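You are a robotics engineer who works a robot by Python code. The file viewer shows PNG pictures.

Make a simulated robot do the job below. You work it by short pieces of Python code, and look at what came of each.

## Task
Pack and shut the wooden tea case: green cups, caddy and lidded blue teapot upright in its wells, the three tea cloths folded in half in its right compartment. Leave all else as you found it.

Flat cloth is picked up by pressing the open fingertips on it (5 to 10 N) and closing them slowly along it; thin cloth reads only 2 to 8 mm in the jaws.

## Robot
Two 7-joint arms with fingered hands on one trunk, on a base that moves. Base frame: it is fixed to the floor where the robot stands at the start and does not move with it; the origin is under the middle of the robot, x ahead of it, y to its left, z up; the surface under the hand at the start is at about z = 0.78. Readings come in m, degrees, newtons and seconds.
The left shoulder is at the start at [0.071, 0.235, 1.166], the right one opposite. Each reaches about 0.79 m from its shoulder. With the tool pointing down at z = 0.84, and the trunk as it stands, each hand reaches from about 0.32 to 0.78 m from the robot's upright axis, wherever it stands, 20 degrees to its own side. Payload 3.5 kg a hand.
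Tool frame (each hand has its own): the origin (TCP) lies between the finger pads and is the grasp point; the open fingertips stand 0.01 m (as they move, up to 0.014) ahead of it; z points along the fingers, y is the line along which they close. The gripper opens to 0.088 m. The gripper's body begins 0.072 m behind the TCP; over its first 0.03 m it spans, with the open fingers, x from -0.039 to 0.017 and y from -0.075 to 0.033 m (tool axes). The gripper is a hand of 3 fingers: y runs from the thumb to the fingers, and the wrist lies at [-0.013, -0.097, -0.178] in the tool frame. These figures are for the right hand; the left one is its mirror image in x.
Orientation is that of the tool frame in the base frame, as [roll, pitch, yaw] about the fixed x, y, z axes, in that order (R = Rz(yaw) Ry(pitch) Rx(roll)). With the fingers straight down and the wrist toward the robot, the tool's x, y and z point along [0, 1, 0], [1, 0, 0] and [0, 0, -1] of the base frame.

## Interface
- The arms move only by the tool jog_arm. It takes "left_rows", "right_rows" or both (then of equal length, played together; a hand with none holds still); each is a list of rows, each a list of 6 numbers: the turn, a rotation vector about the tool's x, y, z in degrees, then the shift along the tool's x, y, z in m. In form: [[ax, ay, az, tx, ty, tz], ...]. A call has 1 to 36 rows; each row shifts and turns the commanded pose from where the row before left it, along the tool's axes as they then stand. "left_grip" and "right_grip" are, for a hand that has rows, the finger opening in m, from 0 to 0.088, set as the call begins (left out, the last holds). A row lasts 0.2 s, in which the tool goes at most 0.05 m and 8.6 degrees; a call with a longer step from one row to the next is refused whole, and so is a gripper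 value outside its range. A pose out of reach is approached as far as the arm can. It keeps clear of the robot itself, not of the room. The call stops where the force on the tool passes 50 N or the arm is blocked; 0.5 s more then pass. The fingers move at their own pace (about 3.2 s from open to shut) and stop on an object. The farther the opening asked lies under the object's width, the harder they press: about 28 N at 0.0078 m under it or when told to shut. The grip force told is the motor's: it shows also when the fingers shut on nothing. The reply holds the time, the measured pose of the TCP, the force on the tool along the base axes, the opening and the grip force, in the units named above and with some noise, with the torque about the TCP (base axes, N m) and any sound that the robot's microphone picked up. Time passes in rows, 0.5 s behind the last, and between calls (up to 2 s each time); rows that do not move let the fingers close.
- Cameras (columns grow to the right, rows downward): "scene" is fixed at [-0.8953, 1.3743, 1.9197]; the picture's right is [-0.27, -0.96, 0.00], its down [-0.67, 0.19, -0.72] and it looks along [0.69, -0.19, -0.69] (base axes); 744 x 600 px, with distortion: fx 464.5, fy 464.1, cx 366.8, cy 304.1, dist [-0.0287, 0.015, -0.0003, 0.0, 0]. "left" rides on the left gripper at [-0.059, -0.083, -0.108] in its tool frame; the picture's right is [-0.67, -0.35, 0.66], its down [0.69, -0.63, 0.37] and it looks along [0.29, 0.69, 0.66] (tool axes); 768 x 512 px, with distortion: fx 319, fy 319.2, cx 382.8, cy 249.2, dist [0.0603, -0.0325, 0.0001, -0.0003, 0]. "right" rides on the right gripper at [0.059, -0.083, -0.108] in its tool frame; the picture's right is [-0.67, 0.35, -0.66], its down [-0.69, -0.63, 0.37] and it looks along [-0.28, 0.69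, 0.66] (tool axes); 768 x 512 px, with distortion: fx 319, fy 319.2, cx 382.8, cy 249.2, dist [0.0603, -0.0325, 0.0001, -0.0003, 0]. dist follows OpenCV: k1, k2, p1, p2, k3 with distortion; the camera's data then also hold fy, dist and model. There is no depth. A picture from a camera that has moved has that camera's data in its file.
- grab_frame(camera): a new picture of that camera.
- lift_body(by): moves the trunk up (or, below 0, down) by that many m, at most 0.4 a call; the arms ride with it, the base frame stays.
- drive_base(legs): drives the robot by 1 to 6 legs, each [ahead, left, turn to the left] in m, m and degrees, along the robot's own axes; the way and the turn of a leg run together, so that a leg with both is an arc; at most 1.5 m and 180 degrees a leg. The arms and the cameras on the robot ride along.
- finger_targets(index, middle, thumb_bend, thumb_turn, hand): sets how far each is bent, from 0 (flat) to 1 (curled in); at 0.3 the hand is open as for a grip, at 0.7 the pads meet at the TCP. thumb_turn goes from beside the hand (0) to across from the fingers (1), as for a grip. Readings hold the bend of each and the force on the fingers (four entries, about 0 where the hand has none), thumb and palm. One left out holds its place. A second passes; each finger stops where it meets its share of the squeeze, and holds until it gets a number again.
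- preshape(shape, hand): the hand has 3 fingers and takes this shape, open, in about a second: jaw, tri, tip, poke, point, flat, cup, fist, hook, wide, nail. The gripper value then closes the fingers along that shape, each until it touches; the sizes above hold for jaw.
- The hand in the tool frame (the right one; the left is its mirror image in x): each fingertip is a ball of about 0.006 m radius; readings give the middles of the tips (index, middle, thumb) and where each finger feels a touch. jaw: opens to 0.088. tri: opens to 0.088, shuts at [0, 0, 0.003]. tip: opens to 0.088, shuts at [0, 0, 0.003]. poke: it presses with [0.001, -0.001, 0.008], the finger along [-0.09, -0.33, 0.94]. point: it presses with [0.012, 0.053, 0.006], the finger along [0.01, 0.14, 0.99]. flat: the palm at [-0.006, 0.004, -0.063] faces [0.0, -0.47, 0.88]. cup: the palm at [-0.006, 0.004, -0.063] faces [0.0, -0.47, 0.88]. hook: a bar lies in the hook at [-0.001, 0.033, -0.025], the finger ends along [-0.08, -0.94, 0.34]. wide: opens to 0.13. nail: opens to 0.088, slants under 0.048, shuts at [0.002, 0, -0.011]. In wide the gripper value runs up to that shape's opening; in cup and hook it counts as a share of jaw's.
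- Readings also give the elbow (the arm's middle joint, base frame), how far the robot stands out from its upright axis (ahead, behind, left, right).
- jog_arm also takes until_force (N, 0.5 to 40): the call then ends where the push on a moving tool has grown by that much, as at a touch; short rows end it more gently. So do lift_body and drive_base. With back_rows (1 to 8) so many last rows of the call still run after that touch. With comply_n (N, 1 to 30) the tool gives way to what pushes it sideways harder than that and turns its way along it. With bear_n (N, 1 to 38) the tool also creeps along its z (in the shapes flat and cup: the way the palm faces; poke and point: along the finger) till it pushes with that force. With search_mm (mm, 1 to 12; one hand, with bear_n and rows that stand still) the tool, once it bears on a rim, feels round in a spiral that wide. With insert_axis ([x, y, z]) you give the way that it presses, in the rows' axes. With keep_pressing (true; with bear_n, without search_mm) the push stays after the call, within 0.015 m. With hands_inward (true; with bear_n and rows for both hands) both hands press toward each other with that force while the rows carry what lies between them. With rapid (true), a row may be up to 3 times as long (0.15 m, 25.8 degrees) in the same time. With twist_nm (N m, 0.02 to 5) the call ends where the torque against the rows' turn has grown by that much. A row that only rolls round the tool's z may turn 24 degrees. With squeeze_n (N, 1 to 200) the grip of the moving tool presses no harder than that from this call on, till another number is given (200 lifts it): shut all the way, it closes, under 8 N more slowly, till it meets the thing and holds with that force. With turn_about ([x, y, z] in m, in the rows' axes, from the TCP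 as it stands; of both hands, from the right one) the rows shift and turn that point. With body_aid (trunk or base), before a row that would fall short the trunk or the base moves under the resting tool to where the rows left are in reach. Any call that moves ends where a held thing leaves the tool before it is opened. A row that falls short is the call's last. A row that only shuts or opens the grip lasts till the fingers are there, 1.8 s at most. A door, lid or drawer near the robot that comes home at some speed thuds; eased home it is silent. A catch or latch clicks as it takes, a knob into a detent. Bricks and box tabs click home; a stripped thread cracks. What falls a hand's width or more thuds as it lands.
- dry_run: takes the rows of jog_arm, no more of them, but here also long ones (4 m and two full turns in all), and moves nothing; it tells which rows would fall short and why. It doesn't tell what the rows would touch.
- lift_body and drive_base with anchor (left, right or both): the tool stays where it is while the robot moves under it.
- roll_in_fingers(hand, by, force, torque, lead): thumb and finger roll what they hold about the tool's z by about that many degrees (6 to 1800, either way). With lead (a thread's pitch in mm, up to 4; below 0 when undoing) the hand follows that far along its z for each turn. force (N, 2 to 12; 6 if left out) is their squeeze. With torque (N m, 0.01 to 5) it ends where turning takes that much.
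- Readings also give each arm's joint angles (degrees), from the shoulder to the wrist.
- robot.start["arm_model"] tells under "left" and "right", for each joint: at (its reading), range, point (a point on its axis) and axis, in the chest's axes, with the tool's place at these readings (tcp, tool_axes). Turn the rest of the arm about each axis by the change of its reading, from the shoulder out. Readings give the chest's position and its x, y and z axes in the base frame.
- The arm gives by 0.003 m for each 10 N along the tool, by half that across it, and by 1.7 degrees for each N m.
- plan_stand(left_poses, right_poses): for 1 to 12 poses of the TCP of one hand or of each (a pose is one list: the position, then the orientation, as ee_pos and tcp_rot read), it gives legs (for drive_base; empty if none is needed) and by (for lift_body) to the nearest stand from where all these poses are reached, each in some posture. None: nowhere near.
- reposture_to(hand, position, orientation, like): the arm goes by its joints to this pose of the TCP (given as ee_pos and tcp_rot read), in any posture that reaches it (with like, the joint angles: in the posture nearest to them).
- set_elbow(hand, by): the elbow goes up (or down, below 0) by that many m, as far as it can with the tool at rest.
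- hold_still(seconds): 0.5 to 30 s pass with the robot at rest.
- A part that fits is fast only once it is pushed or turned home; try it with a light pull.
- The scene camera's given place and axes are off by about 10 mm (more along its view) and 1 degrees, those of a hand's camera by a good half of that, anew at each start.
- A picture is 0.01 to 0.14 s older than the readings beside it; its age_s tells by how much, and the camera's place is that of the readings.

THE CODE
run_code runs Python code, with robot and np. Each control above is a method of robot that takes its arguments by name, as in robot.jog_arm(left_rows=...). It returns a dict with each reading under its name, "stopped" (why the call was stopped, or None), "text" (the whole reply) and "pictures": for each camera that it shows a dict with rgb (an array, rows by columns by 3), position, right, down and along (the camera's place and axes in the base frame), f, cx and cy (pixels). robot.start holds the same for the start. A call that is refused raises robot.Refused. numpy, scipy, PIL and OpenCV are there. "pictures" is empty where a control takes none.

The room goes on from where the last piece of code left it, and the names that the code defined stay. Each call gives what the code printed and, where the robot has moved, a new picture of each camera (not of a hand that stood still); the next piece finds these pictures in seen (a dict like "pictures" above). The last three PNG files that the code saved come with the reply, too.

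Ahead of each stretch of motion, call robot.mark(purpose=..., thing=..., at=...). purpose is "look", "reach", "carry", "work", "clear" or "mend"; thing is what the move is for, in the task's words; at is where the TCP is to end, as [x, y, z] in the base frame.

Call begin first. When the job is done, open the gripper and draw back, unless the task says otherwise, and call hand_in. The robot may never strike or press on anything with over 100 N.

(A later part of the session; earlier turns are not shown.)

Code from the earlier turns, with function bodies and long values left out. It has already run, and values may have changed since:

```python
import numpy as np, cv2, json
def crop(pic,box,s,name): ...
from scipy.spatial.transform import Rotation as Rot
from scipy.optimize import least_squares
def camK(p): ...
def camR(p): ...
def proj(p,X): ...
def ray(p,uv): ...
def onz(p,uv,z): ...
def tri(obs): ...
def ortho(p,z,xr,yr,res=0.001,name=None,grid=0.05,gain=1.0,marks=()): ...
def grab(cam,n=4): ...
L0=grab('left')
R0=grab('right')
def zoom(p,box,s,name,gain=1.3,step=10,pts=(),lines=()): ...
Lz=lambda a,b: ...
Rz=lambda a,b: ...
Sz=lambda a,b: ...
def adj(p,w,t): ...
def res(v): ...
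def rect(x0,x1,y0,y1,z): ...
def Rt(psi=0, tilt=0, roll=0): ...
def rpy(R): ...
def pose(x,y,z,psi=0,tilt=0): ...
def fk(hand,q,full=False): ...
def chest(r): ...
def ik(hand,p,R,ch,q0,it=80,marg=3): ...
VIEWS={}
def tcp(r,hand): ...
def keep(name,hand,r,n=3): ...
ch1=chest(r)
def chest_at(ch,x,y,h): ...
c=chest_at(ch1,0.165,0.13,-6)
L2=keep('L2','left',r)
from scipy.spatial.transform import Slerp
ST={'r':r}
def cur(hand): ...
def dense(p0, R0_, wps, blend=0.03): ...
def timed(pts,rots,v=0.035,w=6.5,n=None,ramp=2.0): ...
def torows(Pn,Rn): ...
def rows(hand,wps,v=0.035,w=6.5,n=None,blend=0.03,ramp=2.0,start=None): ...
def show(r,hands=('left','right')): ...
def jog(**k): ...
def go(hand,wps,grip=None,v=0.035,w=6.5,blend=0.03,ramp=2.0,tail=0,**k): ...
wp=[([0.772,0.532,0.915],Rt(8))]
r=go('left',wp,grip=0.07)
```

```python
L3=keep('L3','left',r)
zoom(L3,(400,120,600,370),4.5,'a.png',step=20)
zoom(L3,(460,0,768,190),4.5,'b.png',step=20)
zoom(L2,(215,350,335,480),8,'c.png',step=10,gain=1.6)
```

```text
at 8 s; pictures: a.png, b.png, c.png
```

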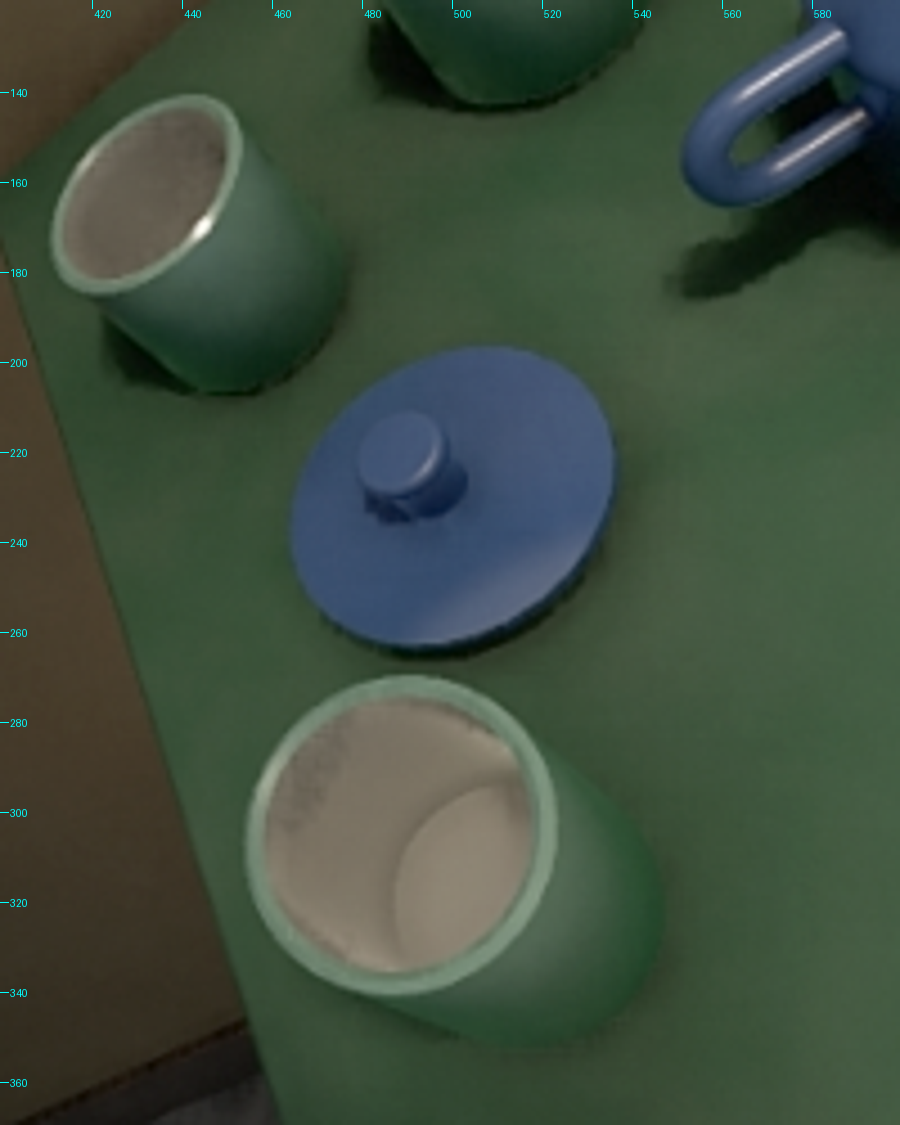

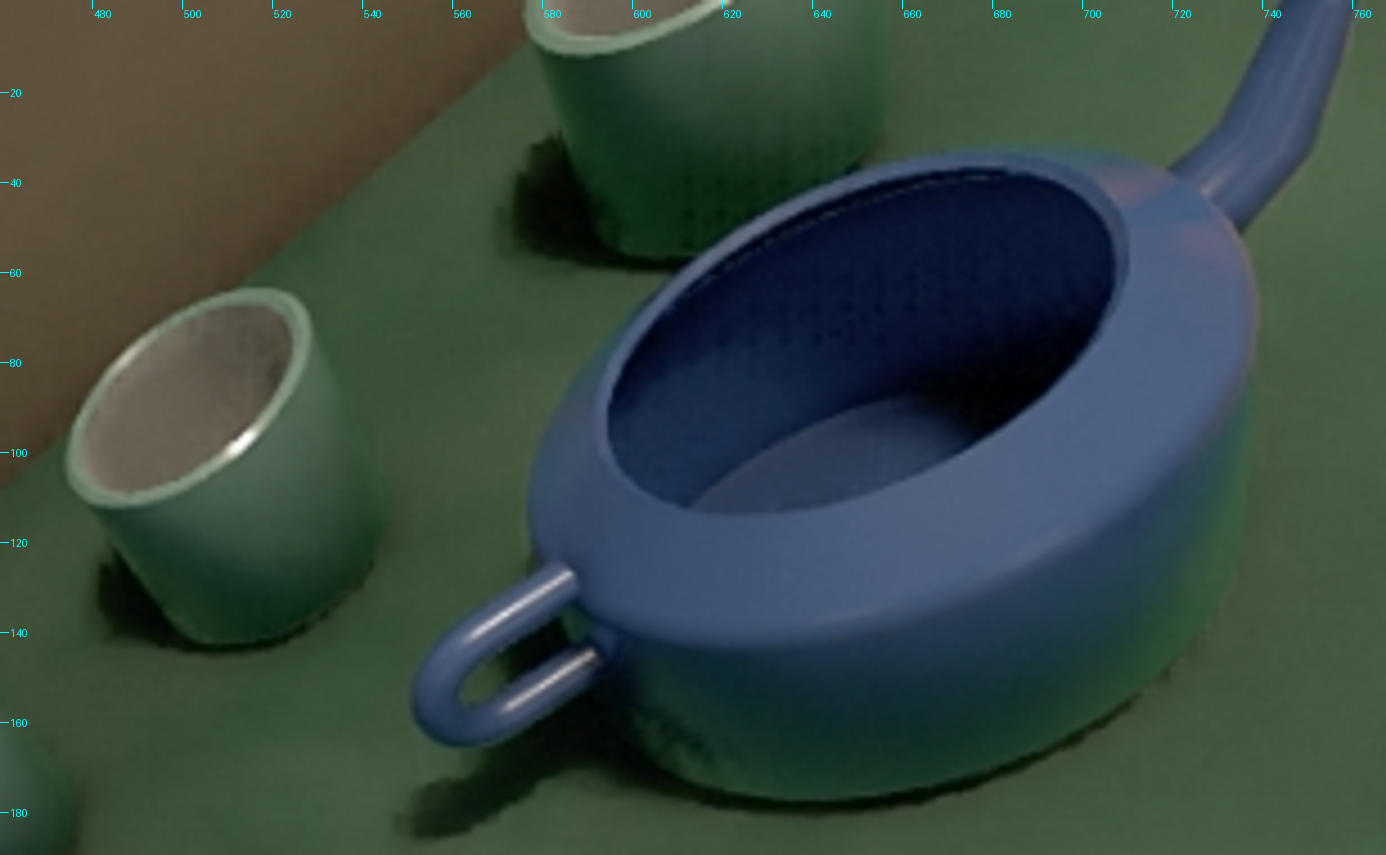

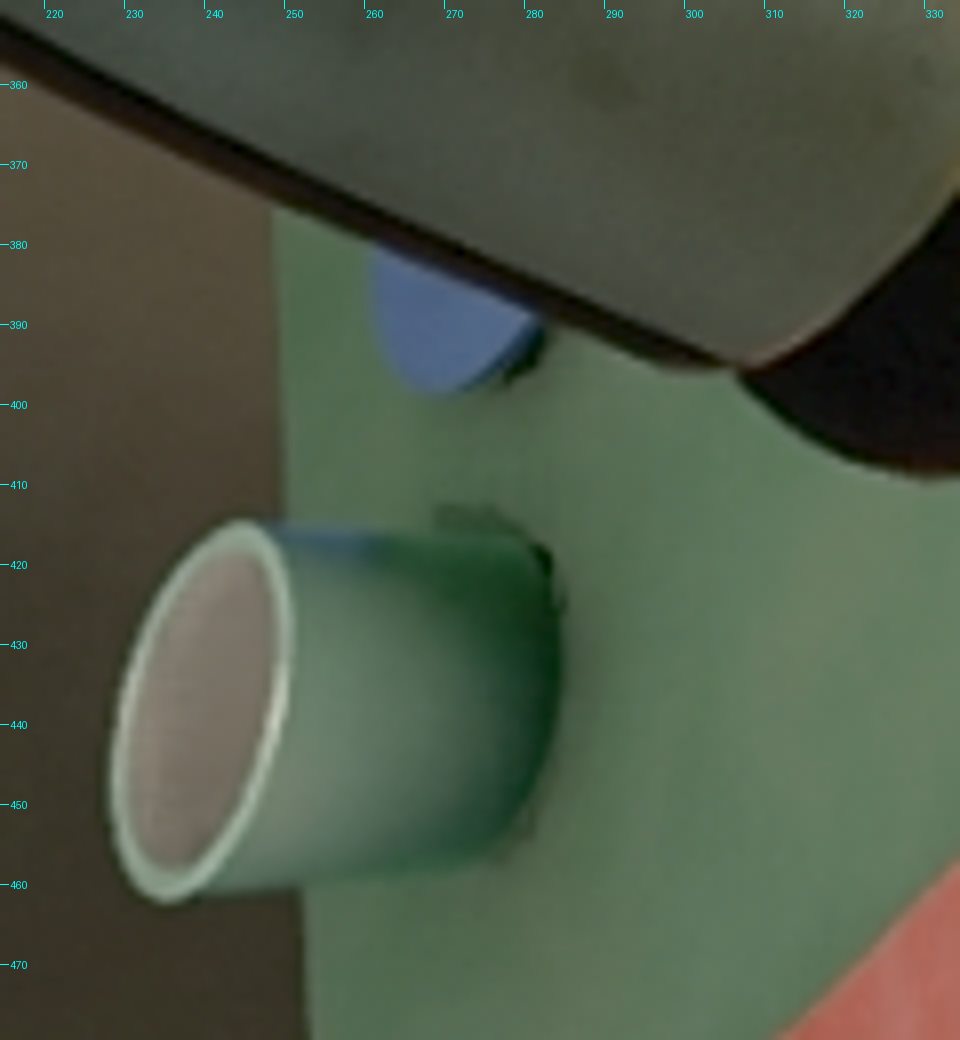

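```python
from scipy.ndimage import map_coordinates, gaussian_filter
PAR={'left':np.zeros(6),'right':np.zeros(6)}
PRI={'left':(np.zeros(6),np.r_[[.01]*3,[.005]*3]),'right':(np.zeros(6),np.r_[[.01]*3,[.005]*3])}
def par(n,v,s=None):
    PAR[n]=np.atleast_1d(np.array(v,float))
    PRI[n]=(PAR[n].copy(),np.ones(len(PAR[n]))*(0.05 if s is None else np.array(s)))
def cal(p,Pm=None,name=None):
    Pm=Pm or PAR
    if isinstance(p,str):name=p;p=VIEWS[p]
    v=Pm[p['hand']];R=camR(p);q=dict(p)
    Rn=Rot.from_rotvec(v[:3]).as_matrix()@R;pos=np.array(p['position'])+R.T@v[3:]
    if name and 'v_'+name in Pm:
        e=Pm['v_'+name];Rn=Rn@Rot.from_rotvec(e[:3]).as_matrix();pos=pos+e[3:]
    q['right'],q['down'],q['along']=Rn;q['position']=pos;return q
CIRC={}   # name -> f(Pm)->(center,radius)
def circ_pts(c,r,a): return np.c_[c[0]+r*np.cos(a),c[1]+r*np.sin(a),np.full(len(a),c[2])]
def edges(view,X3,X3b,win=3,thr=5,sign=0):
    p=cal(view);uv=proj(p,X3);t=proj(p,X3b)-uv;t/=np.linalg.norm(t,axis=1,keepdims=True);nrm=np.c_[t[:,1],-t[:,0]]
    img=np.stack([gaussian_filter(255*(VIEWS[view]['rgb'][...,k]/255.)**.8,0.6) for k in range(3)],-1)
    s=np.arange(-win,win+.01,.1);out=[]
    for i in range(len(uv)):
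        if np.isnan(uv[i]).any() or not(4<uv[i,0]<763 and 4<uv[i,1]<507):continue
        Q=uv[i]+s[:,None]*nrm[i]
        f=lambda Q:np.stack([map_coordinates(img[...,k],[Q[:,1],Q[:,0]],order=1) for k in range(3)],1)
        dv=f(Q+.5*nrm[i])-f(Q-.5*nrm[i]);g=np.linalg.norm(dv,axis=1)
        if sign:g=g*(np.sign(dv.sum(1))==sign)
        j=g.argmax()
        if g[j]>thr and 0<j<len(s)-1:out.append(Q[j])
    return np.array(out)
OBS={}
def autoc(view,cn,win=3,a0=0,a1=360,n=36,thr=5,sign=0):
    c,r_=CIRC[cn](PAR);a=np.radians(np.linspace(a0,a1,n,endpoint=False))
    e=edges(view,circ_pts(c,r_,a),circ_pts(c,r_,a+.01),win,thr,sign)
    if len(e)>3:OBS[(view,cn)]=e
    else:OBS.pop((view,cn),None)
PTS={}
def resid(Pm,keys):
    out={};cams={}
    for (view,cn) in keys:
        uv=OBS[(view,cn)]
        if view not in cams:cams[view]=cal(view,Pm)
        p=cams[view]
        if cn in CIRC:
            c,r_=CIRC[cn](Pm);X=onz(p,uv,c[2]);a=np.arctan2(X[:,1]-c[1],X[:,0]-c[0])
            u0=proj(p,circ_pts(c,r_,a));t=proj(p,circ_pts(c,r_,a+.01))-u0;t/=np.linalg.norm(t,axis=1,keepdims=True)
            d=uv-u0;out[(view,cn)]=np.nan_to_num(d[:,0]*t[:,1]-d[:,1]*t[:,0])*min(1,np.sqrt(10/len(uv)))
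        else: out[(view,cn)]=np.nan_to_num((proj(p,PTS[cn](Pm))[0]-np.array(uv)).ravel())*0.7
    return out
def solve(free=None,keys=None,verbose=True,sig=0.4):
    keys=keys or list(OBS)
    for v,_ in keys:
        if 'v_'+v not in PAR:par('v_'+v,np.zeros(6),[.0015]*3+[.0007]*3)
    free=free or list(PAR)
    def un(x):
        Pm=dict(PAR);i=0
        for n in free:Pm[n]=x[i:i+len(PAR[n])];i+=len(PAR[n])
        return Pm
    def f(x):
        Pm=un(x);e=np.concatenate(list(resid(Pm,keys).values()))/sig
        e=np.sign(e)*np.sqrt(2*np.log1p(e*e/2))
        return np.r_[e,np.concatenate([(Pm[n]-PRI[n][0])/PRI[n][1] for n in free])]
    s=least_squares(f,np.concatenate([PAR[n] for n in free]),x_scale=0.001,max_nfev=30)
    PAR.update(un(s.x));sd=np.sqrt(np.diag(np.linalg.inv(s.jac.T@s.jac)));SD=un(sd)
    if verbose:
        for n in free:
            if not n.startswith('v_') :print(n,PAR[n],'+-',(SD[n]*1000).round(1))
        print({k[0]+':'+k[1]:round(float(np.sqrt(np.mean(v**2))),2) for k,v in resid(PAR,keys).items()})
par('zf',.806);par('rc',.0246);par('rp',.040);par('rd',.0303)
for n,c in dict(w1=(.7535,.2138),w2=(.7465,.1462),w3=(.739,.078),w4=(.731,.0105),wp=(.8395,.1575),wd=(.824,.0165)).items():
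    par(n,c);CIRC[n]=(lambda Pm,n=n:(np.r_[Pm[n],Pm['zf']],Pm[{'wp':'rp','wd':'rd'}.get(n,'rc')][0]))
W=['w1','w2','w3','w4','wp','wd']
def overlay(view,names,box=None,s=2,name='a.png',gain=1.3,extra=(),pts=()):
    p=cal(view);a=np.linspace(0,2*np.pi,60)
    ls=[proj(p,circ_pts(*CIRC[n](PAR),a)) for n in names]+[proj(p,e) for e in extra]
    pp=[q for n in names if (view,n) in OBS for q in OBS[(view,n)]]+[proj(p,x)[0] for x in pts]
    zoom(p,box or(0,0,768,512),s,name,gain=gain,step=20,lines=ls,pts=pp)
for it,win in enumerate((4,2)):
    for v in('L0','L1','L2','R0','R1','R2'):
        for n in W:
            if v=='L1' and n=='w1':continue
            autoc(v,n,win=win,a0=-110,a1=110,n=24)
            if n in('wp','wd') or v in('L2','R2'):autoc(v,n,win=win,a0=-150,a1=150,n=24)
    solve(verbose=it==1)
overlay('L2',W,(340,0,768,360),3,'a.png');overlay('R2',W,(0,0,320,250),3,'b.png')
```

```text
left [-0.0096  0.0012  0.0045  0.0014  0.0029  0.002 ] +- [3.  2.7 3.4 3.6 3.6 3.6]
right [-0.0026  0.0126 -0.0074  0.0046 -0.0006  0.    ] +- [3.1 3.3 3.7 3.5 3.3 3.4]
zf [0.8135] +- [3.7]
rc [0.0245] +- [0.1]
rp [0.0396] +- [0.2]
rd [0.03] +- [0.1]
w1 [0.7486 0.2101] +- [3.8 3.8]
w2 [0.7411 0.1441] +- [3.6 3.6]
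w3 [0.734  0.0777] +- [3.5 3.5]
w4 [0.7266 0.0114] +- [3.4 3.4]
wp [0.8343 0.1551] +- [3.7 3.7]
wd [0.8192 0.0168] +- [3.5 3.5]
{'L0:w1': 0.21, 'L0:w2': 0.15, 'L0:w3': 0.14, 'L0:w4': 0.17, 'L0:wp': 0.17, 'L0:wd': 0.24, 'L1:w2': 0.13, 'L1:w3': 0.16, 'L1:w4': 0.16, 'L1:wp': 0.16, 'L1:wd': 0.15, 'L2:w1': 0.24, 'L2:w2': 0.19, 'L2:w3': 0.26, 'L2:w4': 0.2, 'L2:wp': 0.14, 'L2:wd': 0.21, 'R0:w2': 0.29, 'R0:w3': 0.22, 'R0:w4': 0.17, 'R0:wp': 0.22, 'R0:wd': 0.16, 'R1:w4': 0.41, 'R1:wd': 0.21, 'R2:w3': 0.38, 'R2:w4': 0.24, 'R2:wd': 0.25}
at 8 s; pictures: a.png, b.png
```

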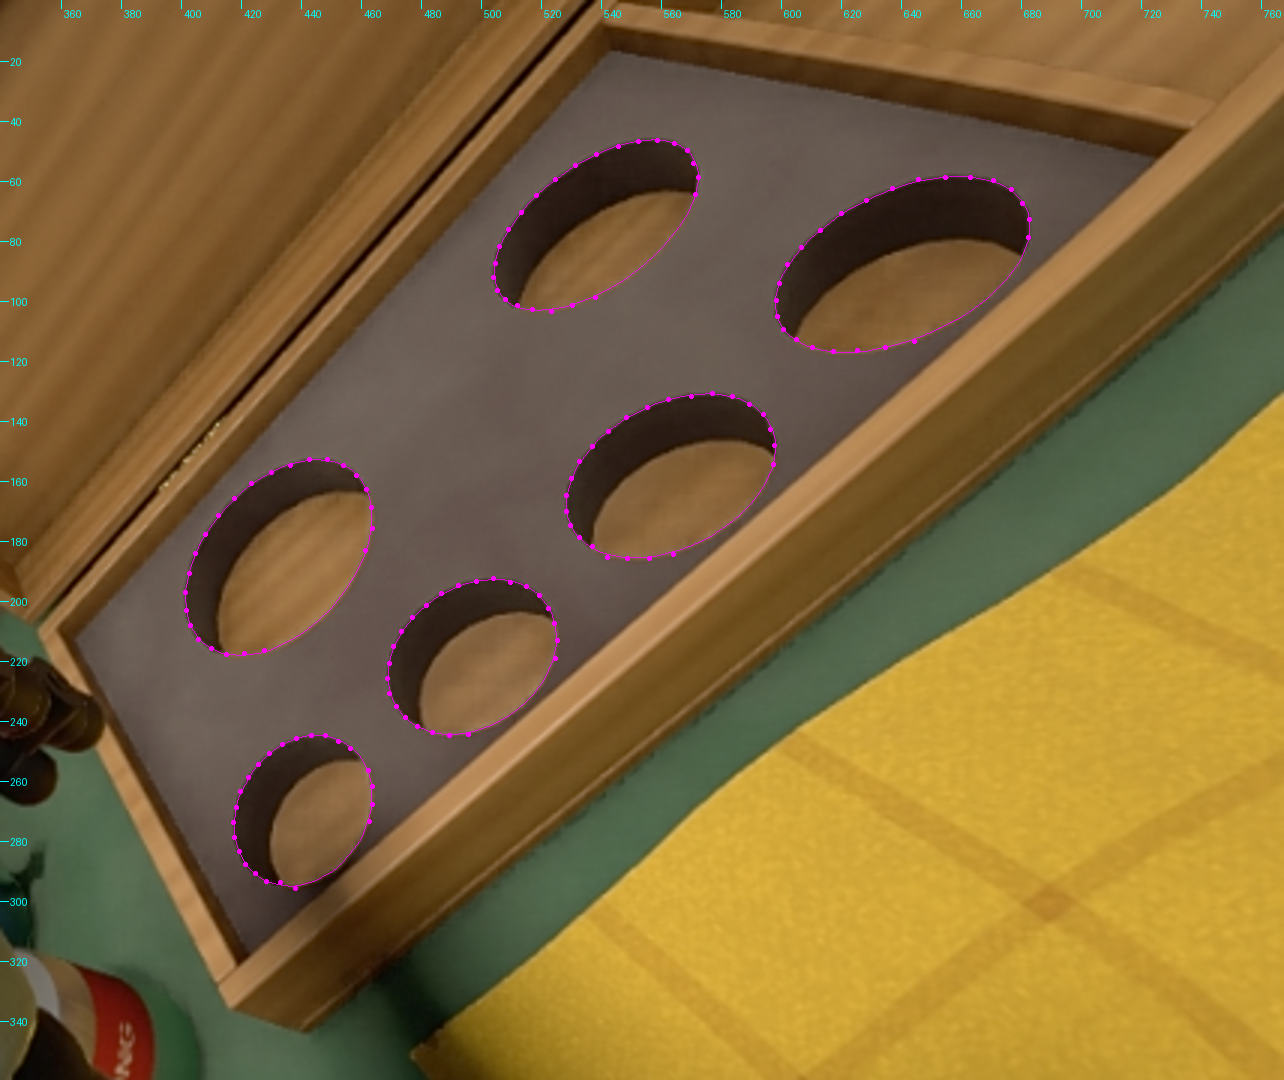

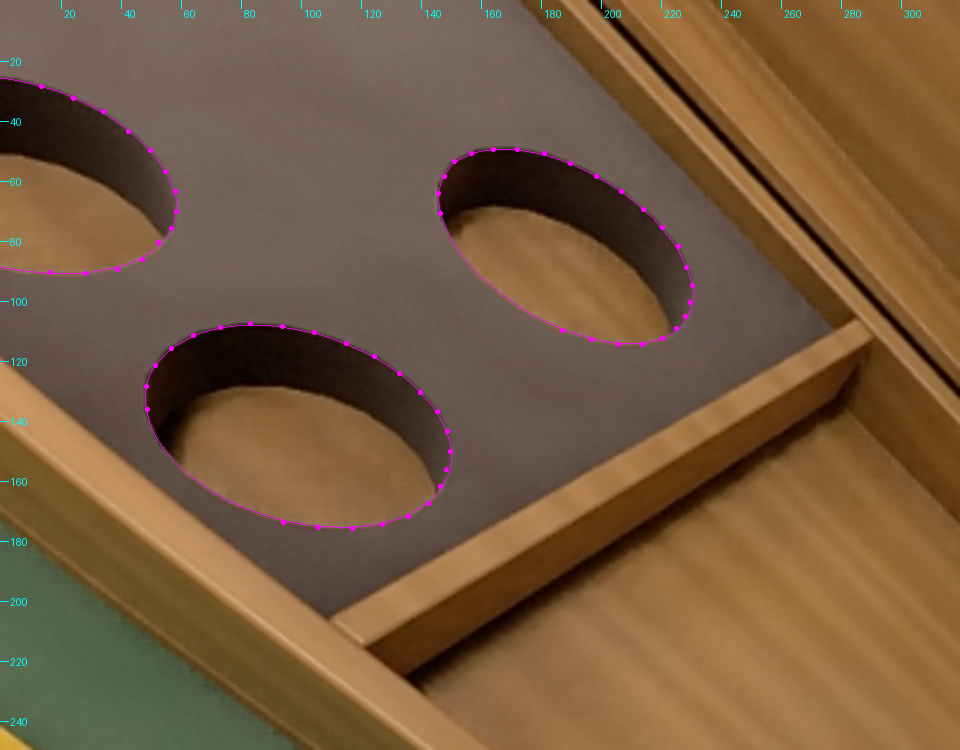

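```python
par('zt',.783);par('zb',.791)
for n in W: CIRC[n+'b']=(lambda Pm,n=n:(np.r_[Pm[n],Pm['zb']],Pm[{'wp':'rp','wd':'rd'}.get(n,'rc')][0]))
for v in('L0','L2','R0','R2'):
    for n in W:
        c=PAR[n]-np.array(cal(v)['position'][:2]);a=np.degrees(np.arctan2(c[1],c[0]))
        autoc(v,n+'b',win=4,a0=a-45,a1=a+45,n=10)
par('zc',.831);par('rcup',.021);par('rcupb',.019)
Za=lambda L:np.array([(400+a/4.5-.5,120+b/4.5-.5) for a,b in L])
Zb=lambda L:np.array([(460+a/4.5-.5,b/4.5-.5) for a,b in L])
Zc=lambda L:np.array([(215+a/8-.5,350+b/8-.5) for a,b in L])
for n,c in dict(cA=(.929,.51),cB=(.939,.43),cC=(.94,.335),cD=(.781,.53)).items():
    par(n,c);CIRC[n]=(lambda Pm,n=n:(np.r_[Pm[n],Pm['zc']],Pm['rcup'][0]));CIRC[n+'b']=(lambda Pm,n=n:(np.r_[Pm[n],Pm['zt']],Pm['rcupb'][0]))
OBS[('L3','cD')]=Za([(410,675),(300,722),(246,850),(290,955),(395,994),(510,937),(557,815),(515,717)])
OBS[('L3','cA')]=Za([(195,94),(100,135),(53,235),(100,294),(200,250),(243,150)])
OBS[('L3','cB')]=Zb([(255,287),(140,335),(66,455),(125,507),(250,450),(312,330)])
OBS[('L3','cC')]=Zb([(525,5),(545,45),(590,56),(660,42),(735,5)])
OBS[('L2','cD')]=Zc([(243,520),(160,615),(110,780),(168,903),(255,810),(295,640)])
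OBS[('L3','cAb')]=Za([(225,393),(270,384),(325,340)])
OBS[('L3','cBb')]=Zb([(230,645),(290,632),(350,590)])
OBS[('L3','cDb')]=Za([(540,1044),(620,1005),(660,930)])
OBS[('L2','cDb')]=Zc([(562,660),(540,770),(500,835)])
par('pot',(.859,.373));par('zpm',.83);par('rpm',.024);par('rpb',.034)
CIRC['potm']=lambda Pm:(np.r_[Pm['pot'],Pm['zpm']],Pm['rpm'][0])
CIRC['potb']=lambda Pm:(np.r_[Pm['pot'],Pm['zt']],Pm['rpb'][0])
OBS[('L3','potm')]=Zb([(990,168),(800,215),(670,305),(609,420),(660,498),(760,514),(960,455),(1070,360),(1115,260)])
OBS[('L3','potb')]=Zb([(700,778),(830,800),(1000,767),(1120,708)])
OBS[('L0','potm')]=np.array([(260+a/5-.5,130+b/5-.5) for a,b in[(292,628),(250,675),(248,715),(275,742),(315,712),(330,660)]])
par('lid',(.866,.493));par('zl',.79,.003);par('rl',.027)
CIRC['lid']=lambda Pm:(np.r_[Pm['lid'],Pm['zl']],Pm['rl'][0])
OBS[('L3','lid')]=Za([(490,346),(360,398),(290,530),(330,618),(420,648),(550,592),(615,465),(580,378)])
OBS[('L2','lid')]=Zc([(368,270),(385,350),(435,396),(490,375),(530,330)])
solve(verbose=False,sig=2);solve()
ca=['cA','cB','cC','cD','cAb','cBb','cCb','cDb','potm','potb','lid']
overlay('L3',ca,(400,0,768,370),3,'a.png')
def tipcirc(view,tips,r_=0.006):
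    p=cal(view);P_,R_=VIEWS[view]['tcp'];out=[]
    for t in tips:
        X=P_+R_@np.array(t);d=X-p['position'];d/=np.linalg.norm(d);e1=np.cross(d,[0,0,1]);e1/=np.linalg.norm(e1);e2=np.cross(d,e1)
        a=np.linspace(0,2*np.pi,40);out.append(X+r_*(np.outer(np.cos(a),e1)+np.outer(np.sin(a),e2)))
    return out
overlay('L2',[],(310,200,490,480),4,'b.png',gain=2,extra=tipcirc('L2',robot.start['left_fingertips']))
overlay('R2',[],(270,200,450,480),4,'c.png',gain=2,extra=tipcirc('R2',robot.start['right_fingertips']))
```

```text
left [-0.0109  0.001   0.0034 -0.0004  0.0036  0.0023] +- [1.9 1.9 2.  2.7 3.5 2.6]
right [-0.0011  0.0118 -0.0087  0.0041 -0.0022 -0.0012] +- [2.2 2.6 2.4 3.1 2.9 2.8]
zf [0.8145] +- [2.7]
rc [0.0245] +- [0.1]
rp [0.0396] +- [0.2]
rd [0.03] +- [0.1]
w1 [0.7494 0.2114] +- [3.1 3.6]
w2 [0.7419 0.1454] +- [3.1 3.4]
w3 [0.7345 0.079 ] +- [3.1 3.3]
w4 [0.7271 0.0127] +- [3.1 3.2]
wp [0.835  0.1562] +- [3.1 3.6]
wd [0.8196 0.0179] +- [3.1 3.3]
zt [0.7832] +- [2.4]
zb [0.7933] +- [2.8]
zc [0.8287] +- [2.4]
rcup [0.0232] +- [0.2]
rcupb [0.0218] +- [0.4]
cA [0.9348 0.4949] +- [4.4 3.3]
cB [0.9468 0.4153] +- [4.4 3.4]
cC [0.9466 0.3196] +- [4.4 3.6]
cD [0.7907 0.5151] +- [3.8 3.1]
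pot [0.8529 0.367 ] +- [3.9 3.3]
zpm [0.8354] +- [2.4]
rpm [0.0253] +- [0.2]
rpb [0.0356] +- [0.8]
lid [0.8602 0.4863] +- [4.1 3.2]
zl [0.7893] +- [2.4]
rl [0.0304] +- [0.3]
{'L0:w1': 0.22, 'L0:w2': 0.15, 'L0:w3': 0.14, 'L0:w4': 0.17, 'L0:wp': 0.17, 'L0:wd': 0.23, 'L1:w2': 0.13, 'L1:w3': 0.15, 'L1:w4': 0.16, 'L1:wp': 0.16, 'L1:wd': 0.15, 'L2:w1': 0.25, 'L2:w2': 0.2, 'L2:w3': 0.26, 'L2:w4': 0.22, 'L2:wp': 0.13, 'L2:wd': 0.2, 'R0:w2': 0.3, 'R0:w3': 0.22, 'R0:w4': 0.16, 'R0:wp': 0.23, 'R0:wd': 0.16, 'R1:w4': 0.4, 'R1:wd': 0.21, 'R2:w3': 0.39, 'R2:w4': 0.25, 'R2:wd': 0.24, 'L0:w1b': 0.21, 'L0:w2b': 0.17, 'L0:w3b': 0.14, 'L0:w4b': 0.13, 'L0:wpb': 0.24, 'L0:wdb': 0.22, 'L2:w1b': 0.22, 'L2:w2b': 0.28, 'L2:w3b': 0.18, 'L2:w4b': 0.27, 'L2:wpb': 0.2, 'L2:wdb': 0.18, 'R0:w2b': 0.24, 'R0:w3b': 0.17, 'R0:w4b': 0.34, 'R0:wdb': 0.23, 'R2:w3b': 0.26, 'R2:w4b': 0.21, 'R2:wdb': 0.2, 'L3:cD': 0.42, 'L3:cA': 0.68, 'L3:cB': 0.48, 'L3:cC': 0.5, 'L2:cD': 0.48, 'L3:cAb': 0.21, 'L3:cBb': 0.35, 'L3:cDb': 0.24, 'L2:cDb': 0.59, 'L3:potm': 0.44, 'L3:potb': 0.63, 'L0:potm': 0.47, 'L3:lid': 0.23, 'L2:lid': 0.45}
at 8 s; pictures: a.png, b.png, c.png
```

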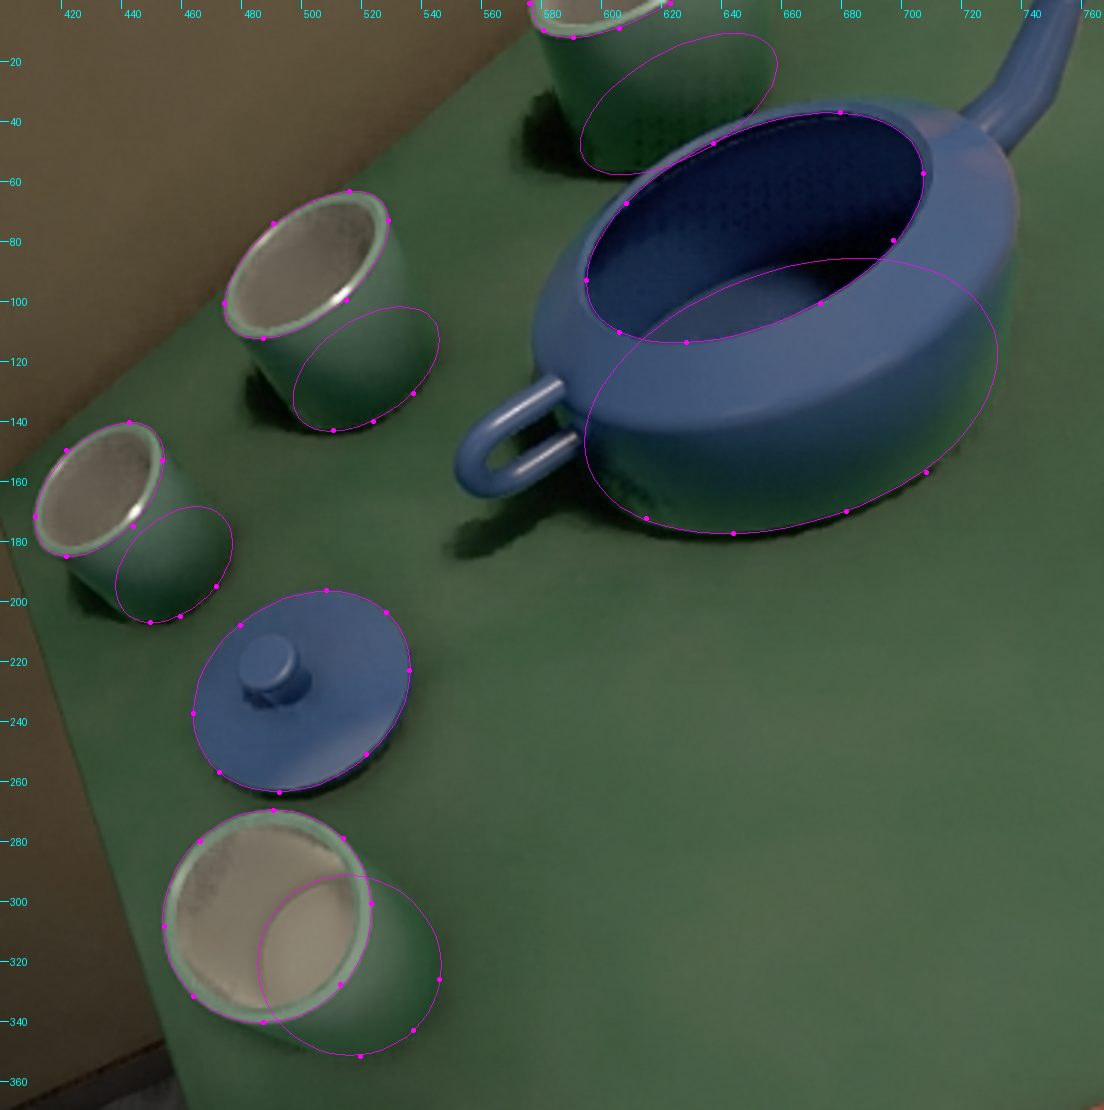

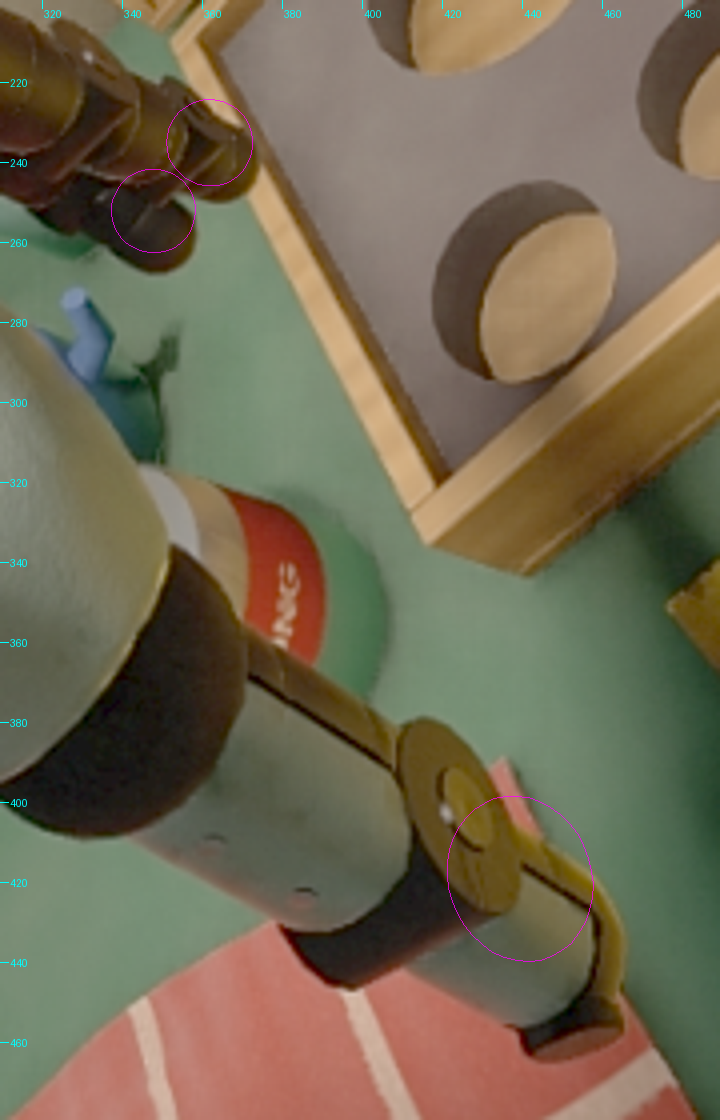

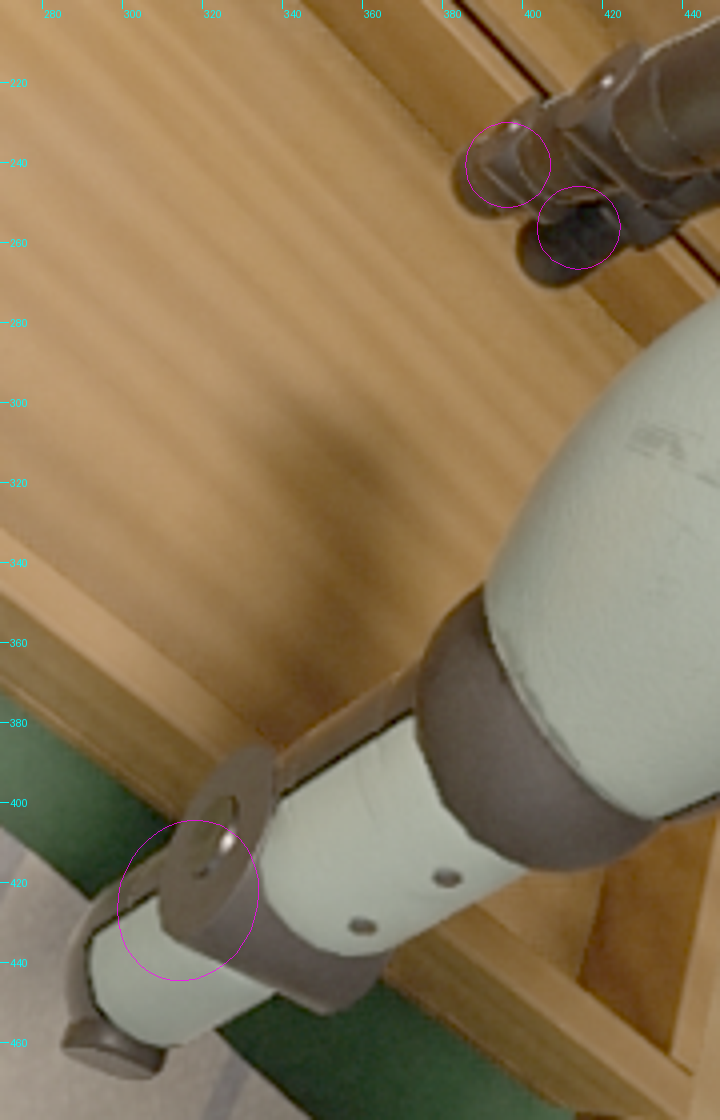

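```python
feat={'h1':((213,840),(447,877),0.095),'h2':((304,892),(362,926),0.105),'it':((222,165),(487,180),0.185),'mt':((158,235),(553,250),0.19),'cap':((468,808),(221,833),0.11),'nail':((573,1035),(113,1050),0.125)}
for n,(l,rr,dist) in feat.items():
    ul=(310+l[0]/4-.5,200+l[1]/4-.5);ur=(270+rr[0]/4-.5,200+rr[1]/4-.5)
    p=cal('L2');P_,R_=VIEWS['L2']['tcp'];X=p['position']+dist*ray(p,ul)[0]
    par('f_'+n,R_.T@(X-P_),0.006)
    def mk(n,view,sx):
        def f(Pm):
            # a point that rides with the hand: express through the told camera pose so per-view errors cancel
            P_,R_=VIEWS[view]['tcp'];p=VIEWS[view]
            m=np.array([-0.059*sx,-0.083,-0.108]);cm=np.array(p['position'])
            X=cm+R_@(Pm['f_'+n]*[sx,1,1]-m)
            e=Pm['v_'+view];return cm+e[3:]+Rot.from_rotvec(-e[:3]).as_matrix()@(X-cm)
        return f
    PTS['fl_'+n]=mk(n,'L2',1);PTS['fr_'+n]=mk(n,'R2',-1)
    OBS[('L2','fl_'+n)]=np.array(ul);OBS[('R2','fr_'+n)]=np.array(ur)
for v in VIEWS:
    P_,R_=VIEWS[v]['tcp'];print(v,R_.T@(VIEWS[v]['position']-P_),(camR(VIEWS[v])@R_).round(3).tolist())
solve()
```

```text
L0 [-0.0595 -0.0837 -0.1074] [[-0.669, -0.349, 0.656], [0.686, -0.629, 0.366], [0.284, 0.695, 0.661]]
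R0 [ 0.0584 -0.0833 -0.1078] [[-0.669, 0.348, -0.656], [-0.686, -0.629, 0.366], [-0.285, 0.695, 0.66]]
L1 [-0.0593 -0.0835 -0.1075] [[-0.671, -0.349, 0.655], [0.685, -0.629, 0.367], [0.284, 0.694, 0.661]]
R1 [ 0.0585 -0.0835 -0.1078] [[-0.669, 0.349, -0.657], [-0.686, -0.629, 0.365], [-0.286, 0.694, 0.66]]
L2 [-0.0593 -0.0838 -0.1074] [[-0.67, -0.349, 0.655], [0.686, -0.628, 0.367], [0.284, 0.695, 0.66]]
R2 [ 0.0586 -0.0833 -0.1078] [[-0.67, 0.348, -0.656], [-0.685, -0.631, 0.365], [-0.287, 0.694, 0.661]]
L3 [-0.0593 -0.0835 -0.1075] [[-0.671, -0.349, 0.655], [0.685, -0.63, 0.366], [0.284, 0.694, 0.661]]
left [-0.0112  0.0009  0.0044  0.0011  0.0033  0.0016] +- [1.6 1.7 1.5 1.5 1.5 2.1]
right [-0.0004  0.0121 -0.0067  0.0058 -0.0017 -0.0007] +- [1.9 2.3 1.6 1.5 1.5 2.1]
zf [0.8141] +- [2.3]
rc [0.0246] +- [0.1]
rp [0.0396] +- [0.2]
rd [0.0301] +- [0.1]
w1 [0.7491 0.21  ] +- [2.2 0.9]
w2 [0.7417 0.144 ] +- [2.2 0.7]
w3 [0.7344 0.0776] +- [2.2 0.5]
w4 [0.7271 0.0112] +- [2.2 0.5]
wp [0.8349 0.1548] +- [2.4 0.8]
wd [0.8197 0.0165] +- [2.3 0.5]
zt [0.7828] +- [2.2]
zb [0.7929] +- [2.3]
zc [0.8283] +- [2.1]
rcup [0.0232] +- [0.2]
rcupb [0.0218] +- [0.4]
cA [0.9342 0.4934] +- [2.9 1.1]
cB [0.9463 0.4138] +- [3. 1.]
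cC [0.9462 0.3181] +- [3.  1.2]
cD [0.79   0.5136] +- [2.4 1.1]
pot [0.8522 0.3656] +- [2.6 0.9]
zpm [0.8352] +- [2.2]
rpm [0.0253] +- [0.2]
rpb [0.0354] +- [0.7]
lid [0.8595 0.4848] +- [2.6 1. ]
zl [0.789] +- [2.2]
rl [0.0303] +- [0.2]
f_h1 [-0.0005 -0.0487 -0.0363] +- [2.2 2.2 2.8]
f_h2 [ 0.     -0.0517 -0.0279] +- [2.2 2.2 3. ]
f_it [-0.0028  0.0515  0.0072] +- [1.8 4.2 3.7]
f_mt [0.0119 0.0513 0.0074] +- [2.2 4.1 3.6]
f_cap [-0.0031 -0.0459 -0.0076] +- [2.2 2.3 3.7]
f_nail [ 0.0022 -0.0606  0.0026] +- [2.5 2.1 4.3]
{'L0:w1': 0.22, 'L0:w2': 0.15, 'L0:w3': 0.14, 'L0:w4': 0.18, 'L0:wp': 0.17, 'L0:wd': 0.23, 'L1:w2': 0.13, 'L1:w3': 0.15, 'L1:w4': 0.16, 'L1:wp': 0.16, 'L1:wd': 0.15, 'L2:w1': 0.25, 'L2:w2': 0.2, 'L2:w3': 0.26, 'L2:w4': 0.22, 'L2:wp': 0.13, 'L2:wd': 0.2, 'R0:w2': 0.29, 'R0:w3': 0.23, 'R0:w4': 0.17, 'R0:wp': 0.24, 'R0:wd': 0.16, 'R1:w4': 0.42, 'R1:wd': 0.2, 'R2:w3': 0.39, 'R2:w4': 0.24, 'R2:wd': 0.23, 'L0:w1b': 0.21, 'L0:w2b': 0.17, 'L0:w3b': 0.14, 'L0:w4b': 0.13, 'L0:wpb': 0.23, 'L0:wdb': 0.22, 'L2:w1b': 0.22, 'L2:w2b': 0.28, 'L2:w3b': 0.17, 'L2:w4b': 0.26, 'L2:wpb': 0.2, 'L2:wdb': 0.18, 'R0:w2b': 0.25, 'R0:w3b': 0.17, 'R0:w4b': 0.35, 'R0:wdb': 0.23, 'R2:w3b': 0.28, 'R2:w4b': 0.21, 'R2:wdb': 0.18, 'L3:cD': 0.42, 'L3:cA': 0.69, 'L3:cB': 0.49, 'L3:cC': 0.51, 'L2:cD': 0.48, 'L3:cAb': 0.21, 'L3:cBb': 0.36, 'L3:cDb': 0.23, 'L2:cDb': 0.59, 'L3:potm': 0.44, 'L3:potb': 0.65, 'L0:potm': 0.47, 'L3:lid': 0.23, 'L2:lid': 0.45, 'L2:fl_h1': 0.11, 'R2:fr_h1': 0.11, 'L2:fl_h2': 0.18, 'R2:fr_h2': 0.18, 'L2:fl_it': 0.26, 'R2:fr_it': 0.27, 'L2:fl_mt': 0.13, 'R2:fr_mt': 0.14, 'L2:fl_cap': 0.22, 'R2:fr_cap': 0.23, 'L2:fl_nail': 0.19, 'R2:fr_nail': 0.2}
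at 8 s; pictures: none, as the robot has not moved
```

```python
c=PAR['cD']
g=np.r_[c[0],c[1]-0.001,0.8205]
robot.mark(purpose="reach",thing="green cup",at=list(g))
r=go('left',[(g+[0,0,0.035],Rt(0)),(g,Rt(0))],v=0.025,blend=0.02)
print(r['left_fingertips'])
L4=keep('L4','left',r)
overlay('L4',ca,(300,100,620,480),3,'a.png',gain=1.5)
```

```text
t 9.7 stopped: None
left pos [0.7894, 0.5125, 0.8206] rot [-179.7, 0.0, 90.2] F [-1.6, -1.9, 0.9] T [0.42, -0.13, 0.03] open 0.0695 gf 0.2 ff [0.0, 0.1, 0.0, 0.0, 0.0, 0.0] q [75.4, 99.4, -70.0, 101.2, 88.7, -49.3, 52.7] el [0.429, 0.622, 1.078]
  >> left joints allow a turn about the tool's z of: [120.0, -90.0]
[[-0.0048, 0.0413, 0.0035], [0.0088, 0.0409, 0.0028], [-0.0003, -0.041, 0.0034]]
at 10 s; pictures: scene, left, a.png
```

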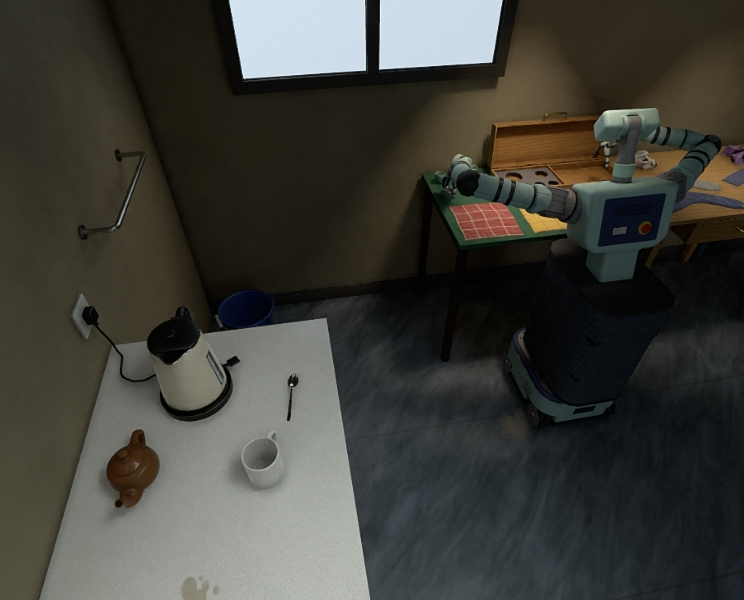

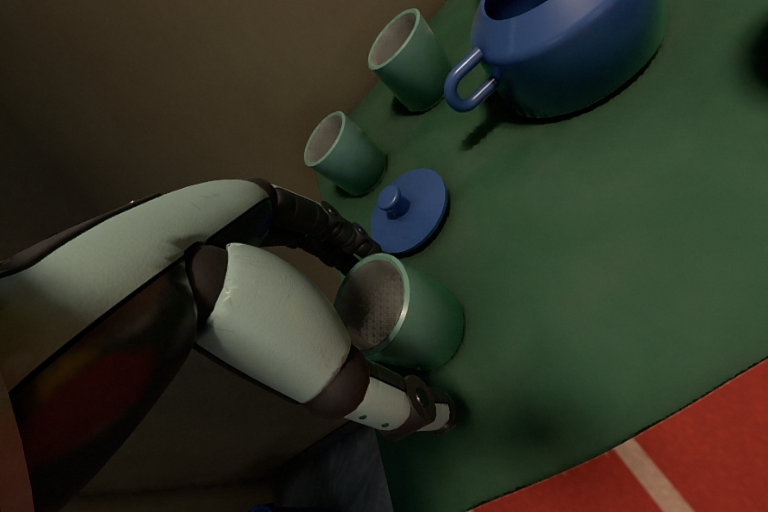

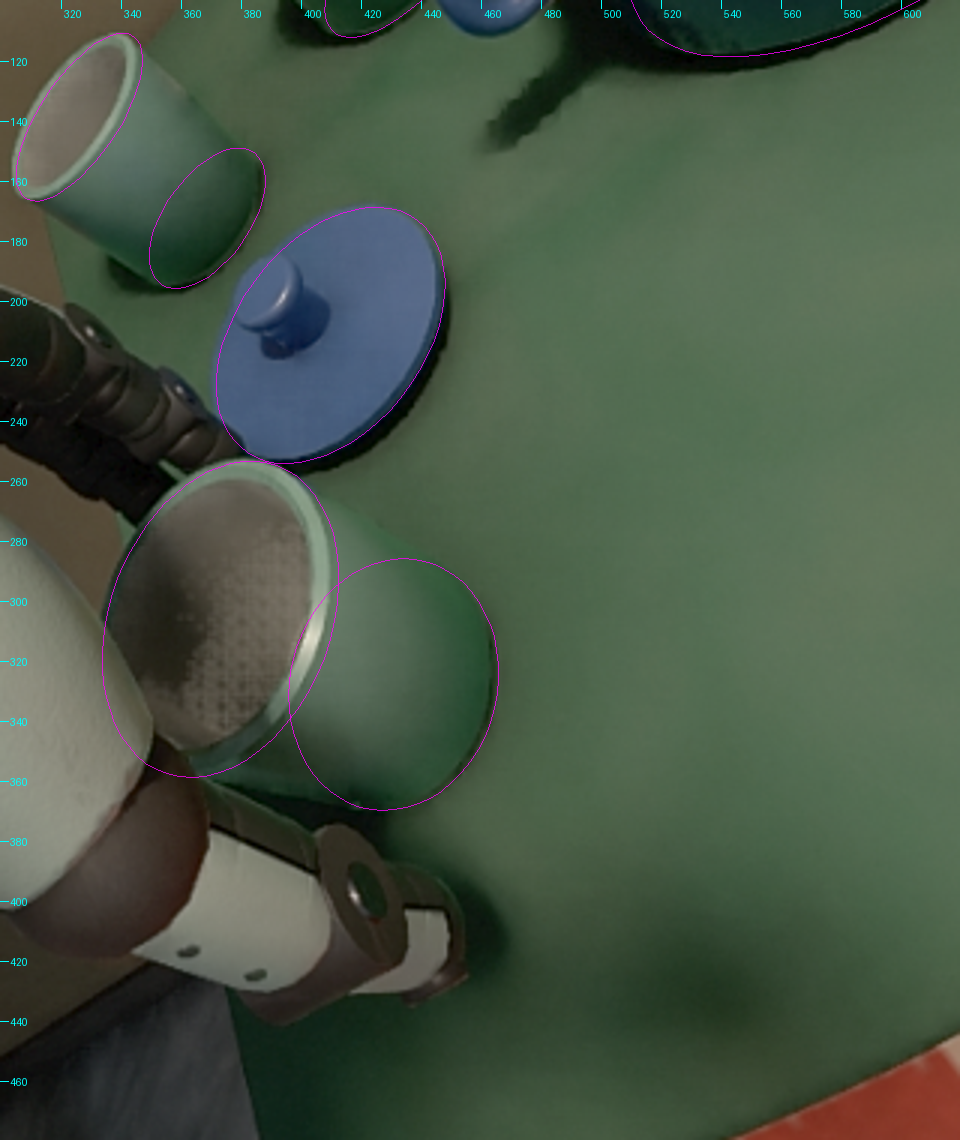

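```python
r=jog(left_rows=[[0]*6]*4,left_grip=0.0,squeeze_n=10)
print(r['text'])
L5=keep('L5','left',r)
overlay('L5',['cD','cDb'],(300,200,500,450),4,'a.png',gain=1.5)
```

```text
t 12.0 stopped: None
left pos [0.7892, 0.5126, 0.8208] rot [-179.7, 0.0, 90.2] F [-1.5, -1.9, 1.1] T [0.4, -0.13, 0.03] open 0.0389 gf 6.9 ff [4.1, 2.9, 0.0, 0.0, 6.7, 0.0] q [75.5, 99.4, -70.0, 101.2, 88.7, -49.3, 52.7] el [0.429, 0.622, 1.078]
  >> left_mean force: [-1.38, -1.86, 1.22]
  >> left_touch: [[-0.0036, 0.0209, 0.0028], [0.0078, 0.0215, 0.0024], [0.0012, -0.0236, 0.0019]]
  >> right_mean force: [-1.29, 0.27, -0.03]
  >> left joints allow a turn about the tool's z of: [120.0, -90.0]
time_s: 12.0
left_ee_pos: [0.7892, 0.5126, 0.8208]
left_tcp_rot: [-179.7, 0.0, 90.2]
left_wrist_force: [-1.5, -1.9, 1.1]
left_mean force: [-1.38, -1.86, 1.22]
left_ft_torque: [0.4, -0.13, 0.03]
left_opening: 0.0389
left_grasp_force: 6.9
left_shape: jaw
left_bend: [0.53, 0.52, 0.52, 1.0]
left_finger forces: [4.1, 2.9, 0.0, 0.0, 6.7, 0.0]
left_fingertips: [[-0.0052, 0.0246, 0.0025], [0.0091, 0.0244, 0.0026], [-0.0001, -0.0269, 0.0042]]
left_touch: [[-0.0036, 0.0209, 0.0028], [0.0078, 0.0215, 0.0024], [0.0012, -0.0236, 0.0019]]
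left_joint angles: [75.5, 99.4, -70.0, 101.2, 88.7, -49.3, 52.7]
left_elbow: [0.429, 0.622, 1.078]
right_ee_pos: [0.6661, -0.1485, 0.9323]
right_tcp_rot: [-179.8, 0.0, 83.7]
right_wrist_force: [-1.3, 0.3, 0.0]
right_mean force: [-1.29, 0.27, -0.03]
right_ft_torque: [-0.07, 0.05, 0.01]
right_opening: 0.0876
right_grasp_force: 0.1
right_shape: jaw
right_bend: [0.3, 0.3, 0.3, 0.97]
right_finger forces: [0.1, 0.0, 0.0, 0.0, 0.0, 0.0]
right_fingertips: [[0.0052, 0.049, 0.0026], [-0.0093, 0.0502, 0.0023], [0.0005, -0.0502, 0.0011]]
right_joint angles: [97.2, 85.2, -61.9, 126.7, -136.0, 92.8, -139.1]
right_elbow: [0.395, -0.382, 1.093]
left joints allow a turn about the tool's z of: [120.0, -90.0]
trunk travel left (down, up): [-0.114, 0.341]
robot x, y, heading: [0.1645, 0.1269, -6.3]
stands out: [0.64, 0.24, 0.59, 0.55]
chest position: [0.2287, 0.1219, 1.025]
chest axes: [[0.947, -0.1026, -0.3044], [0.1076, 0.9942, -0.0006], [0.3027, -0.0322, 0.9525]]
at 12 s; pictures: scene, left, a.png
```

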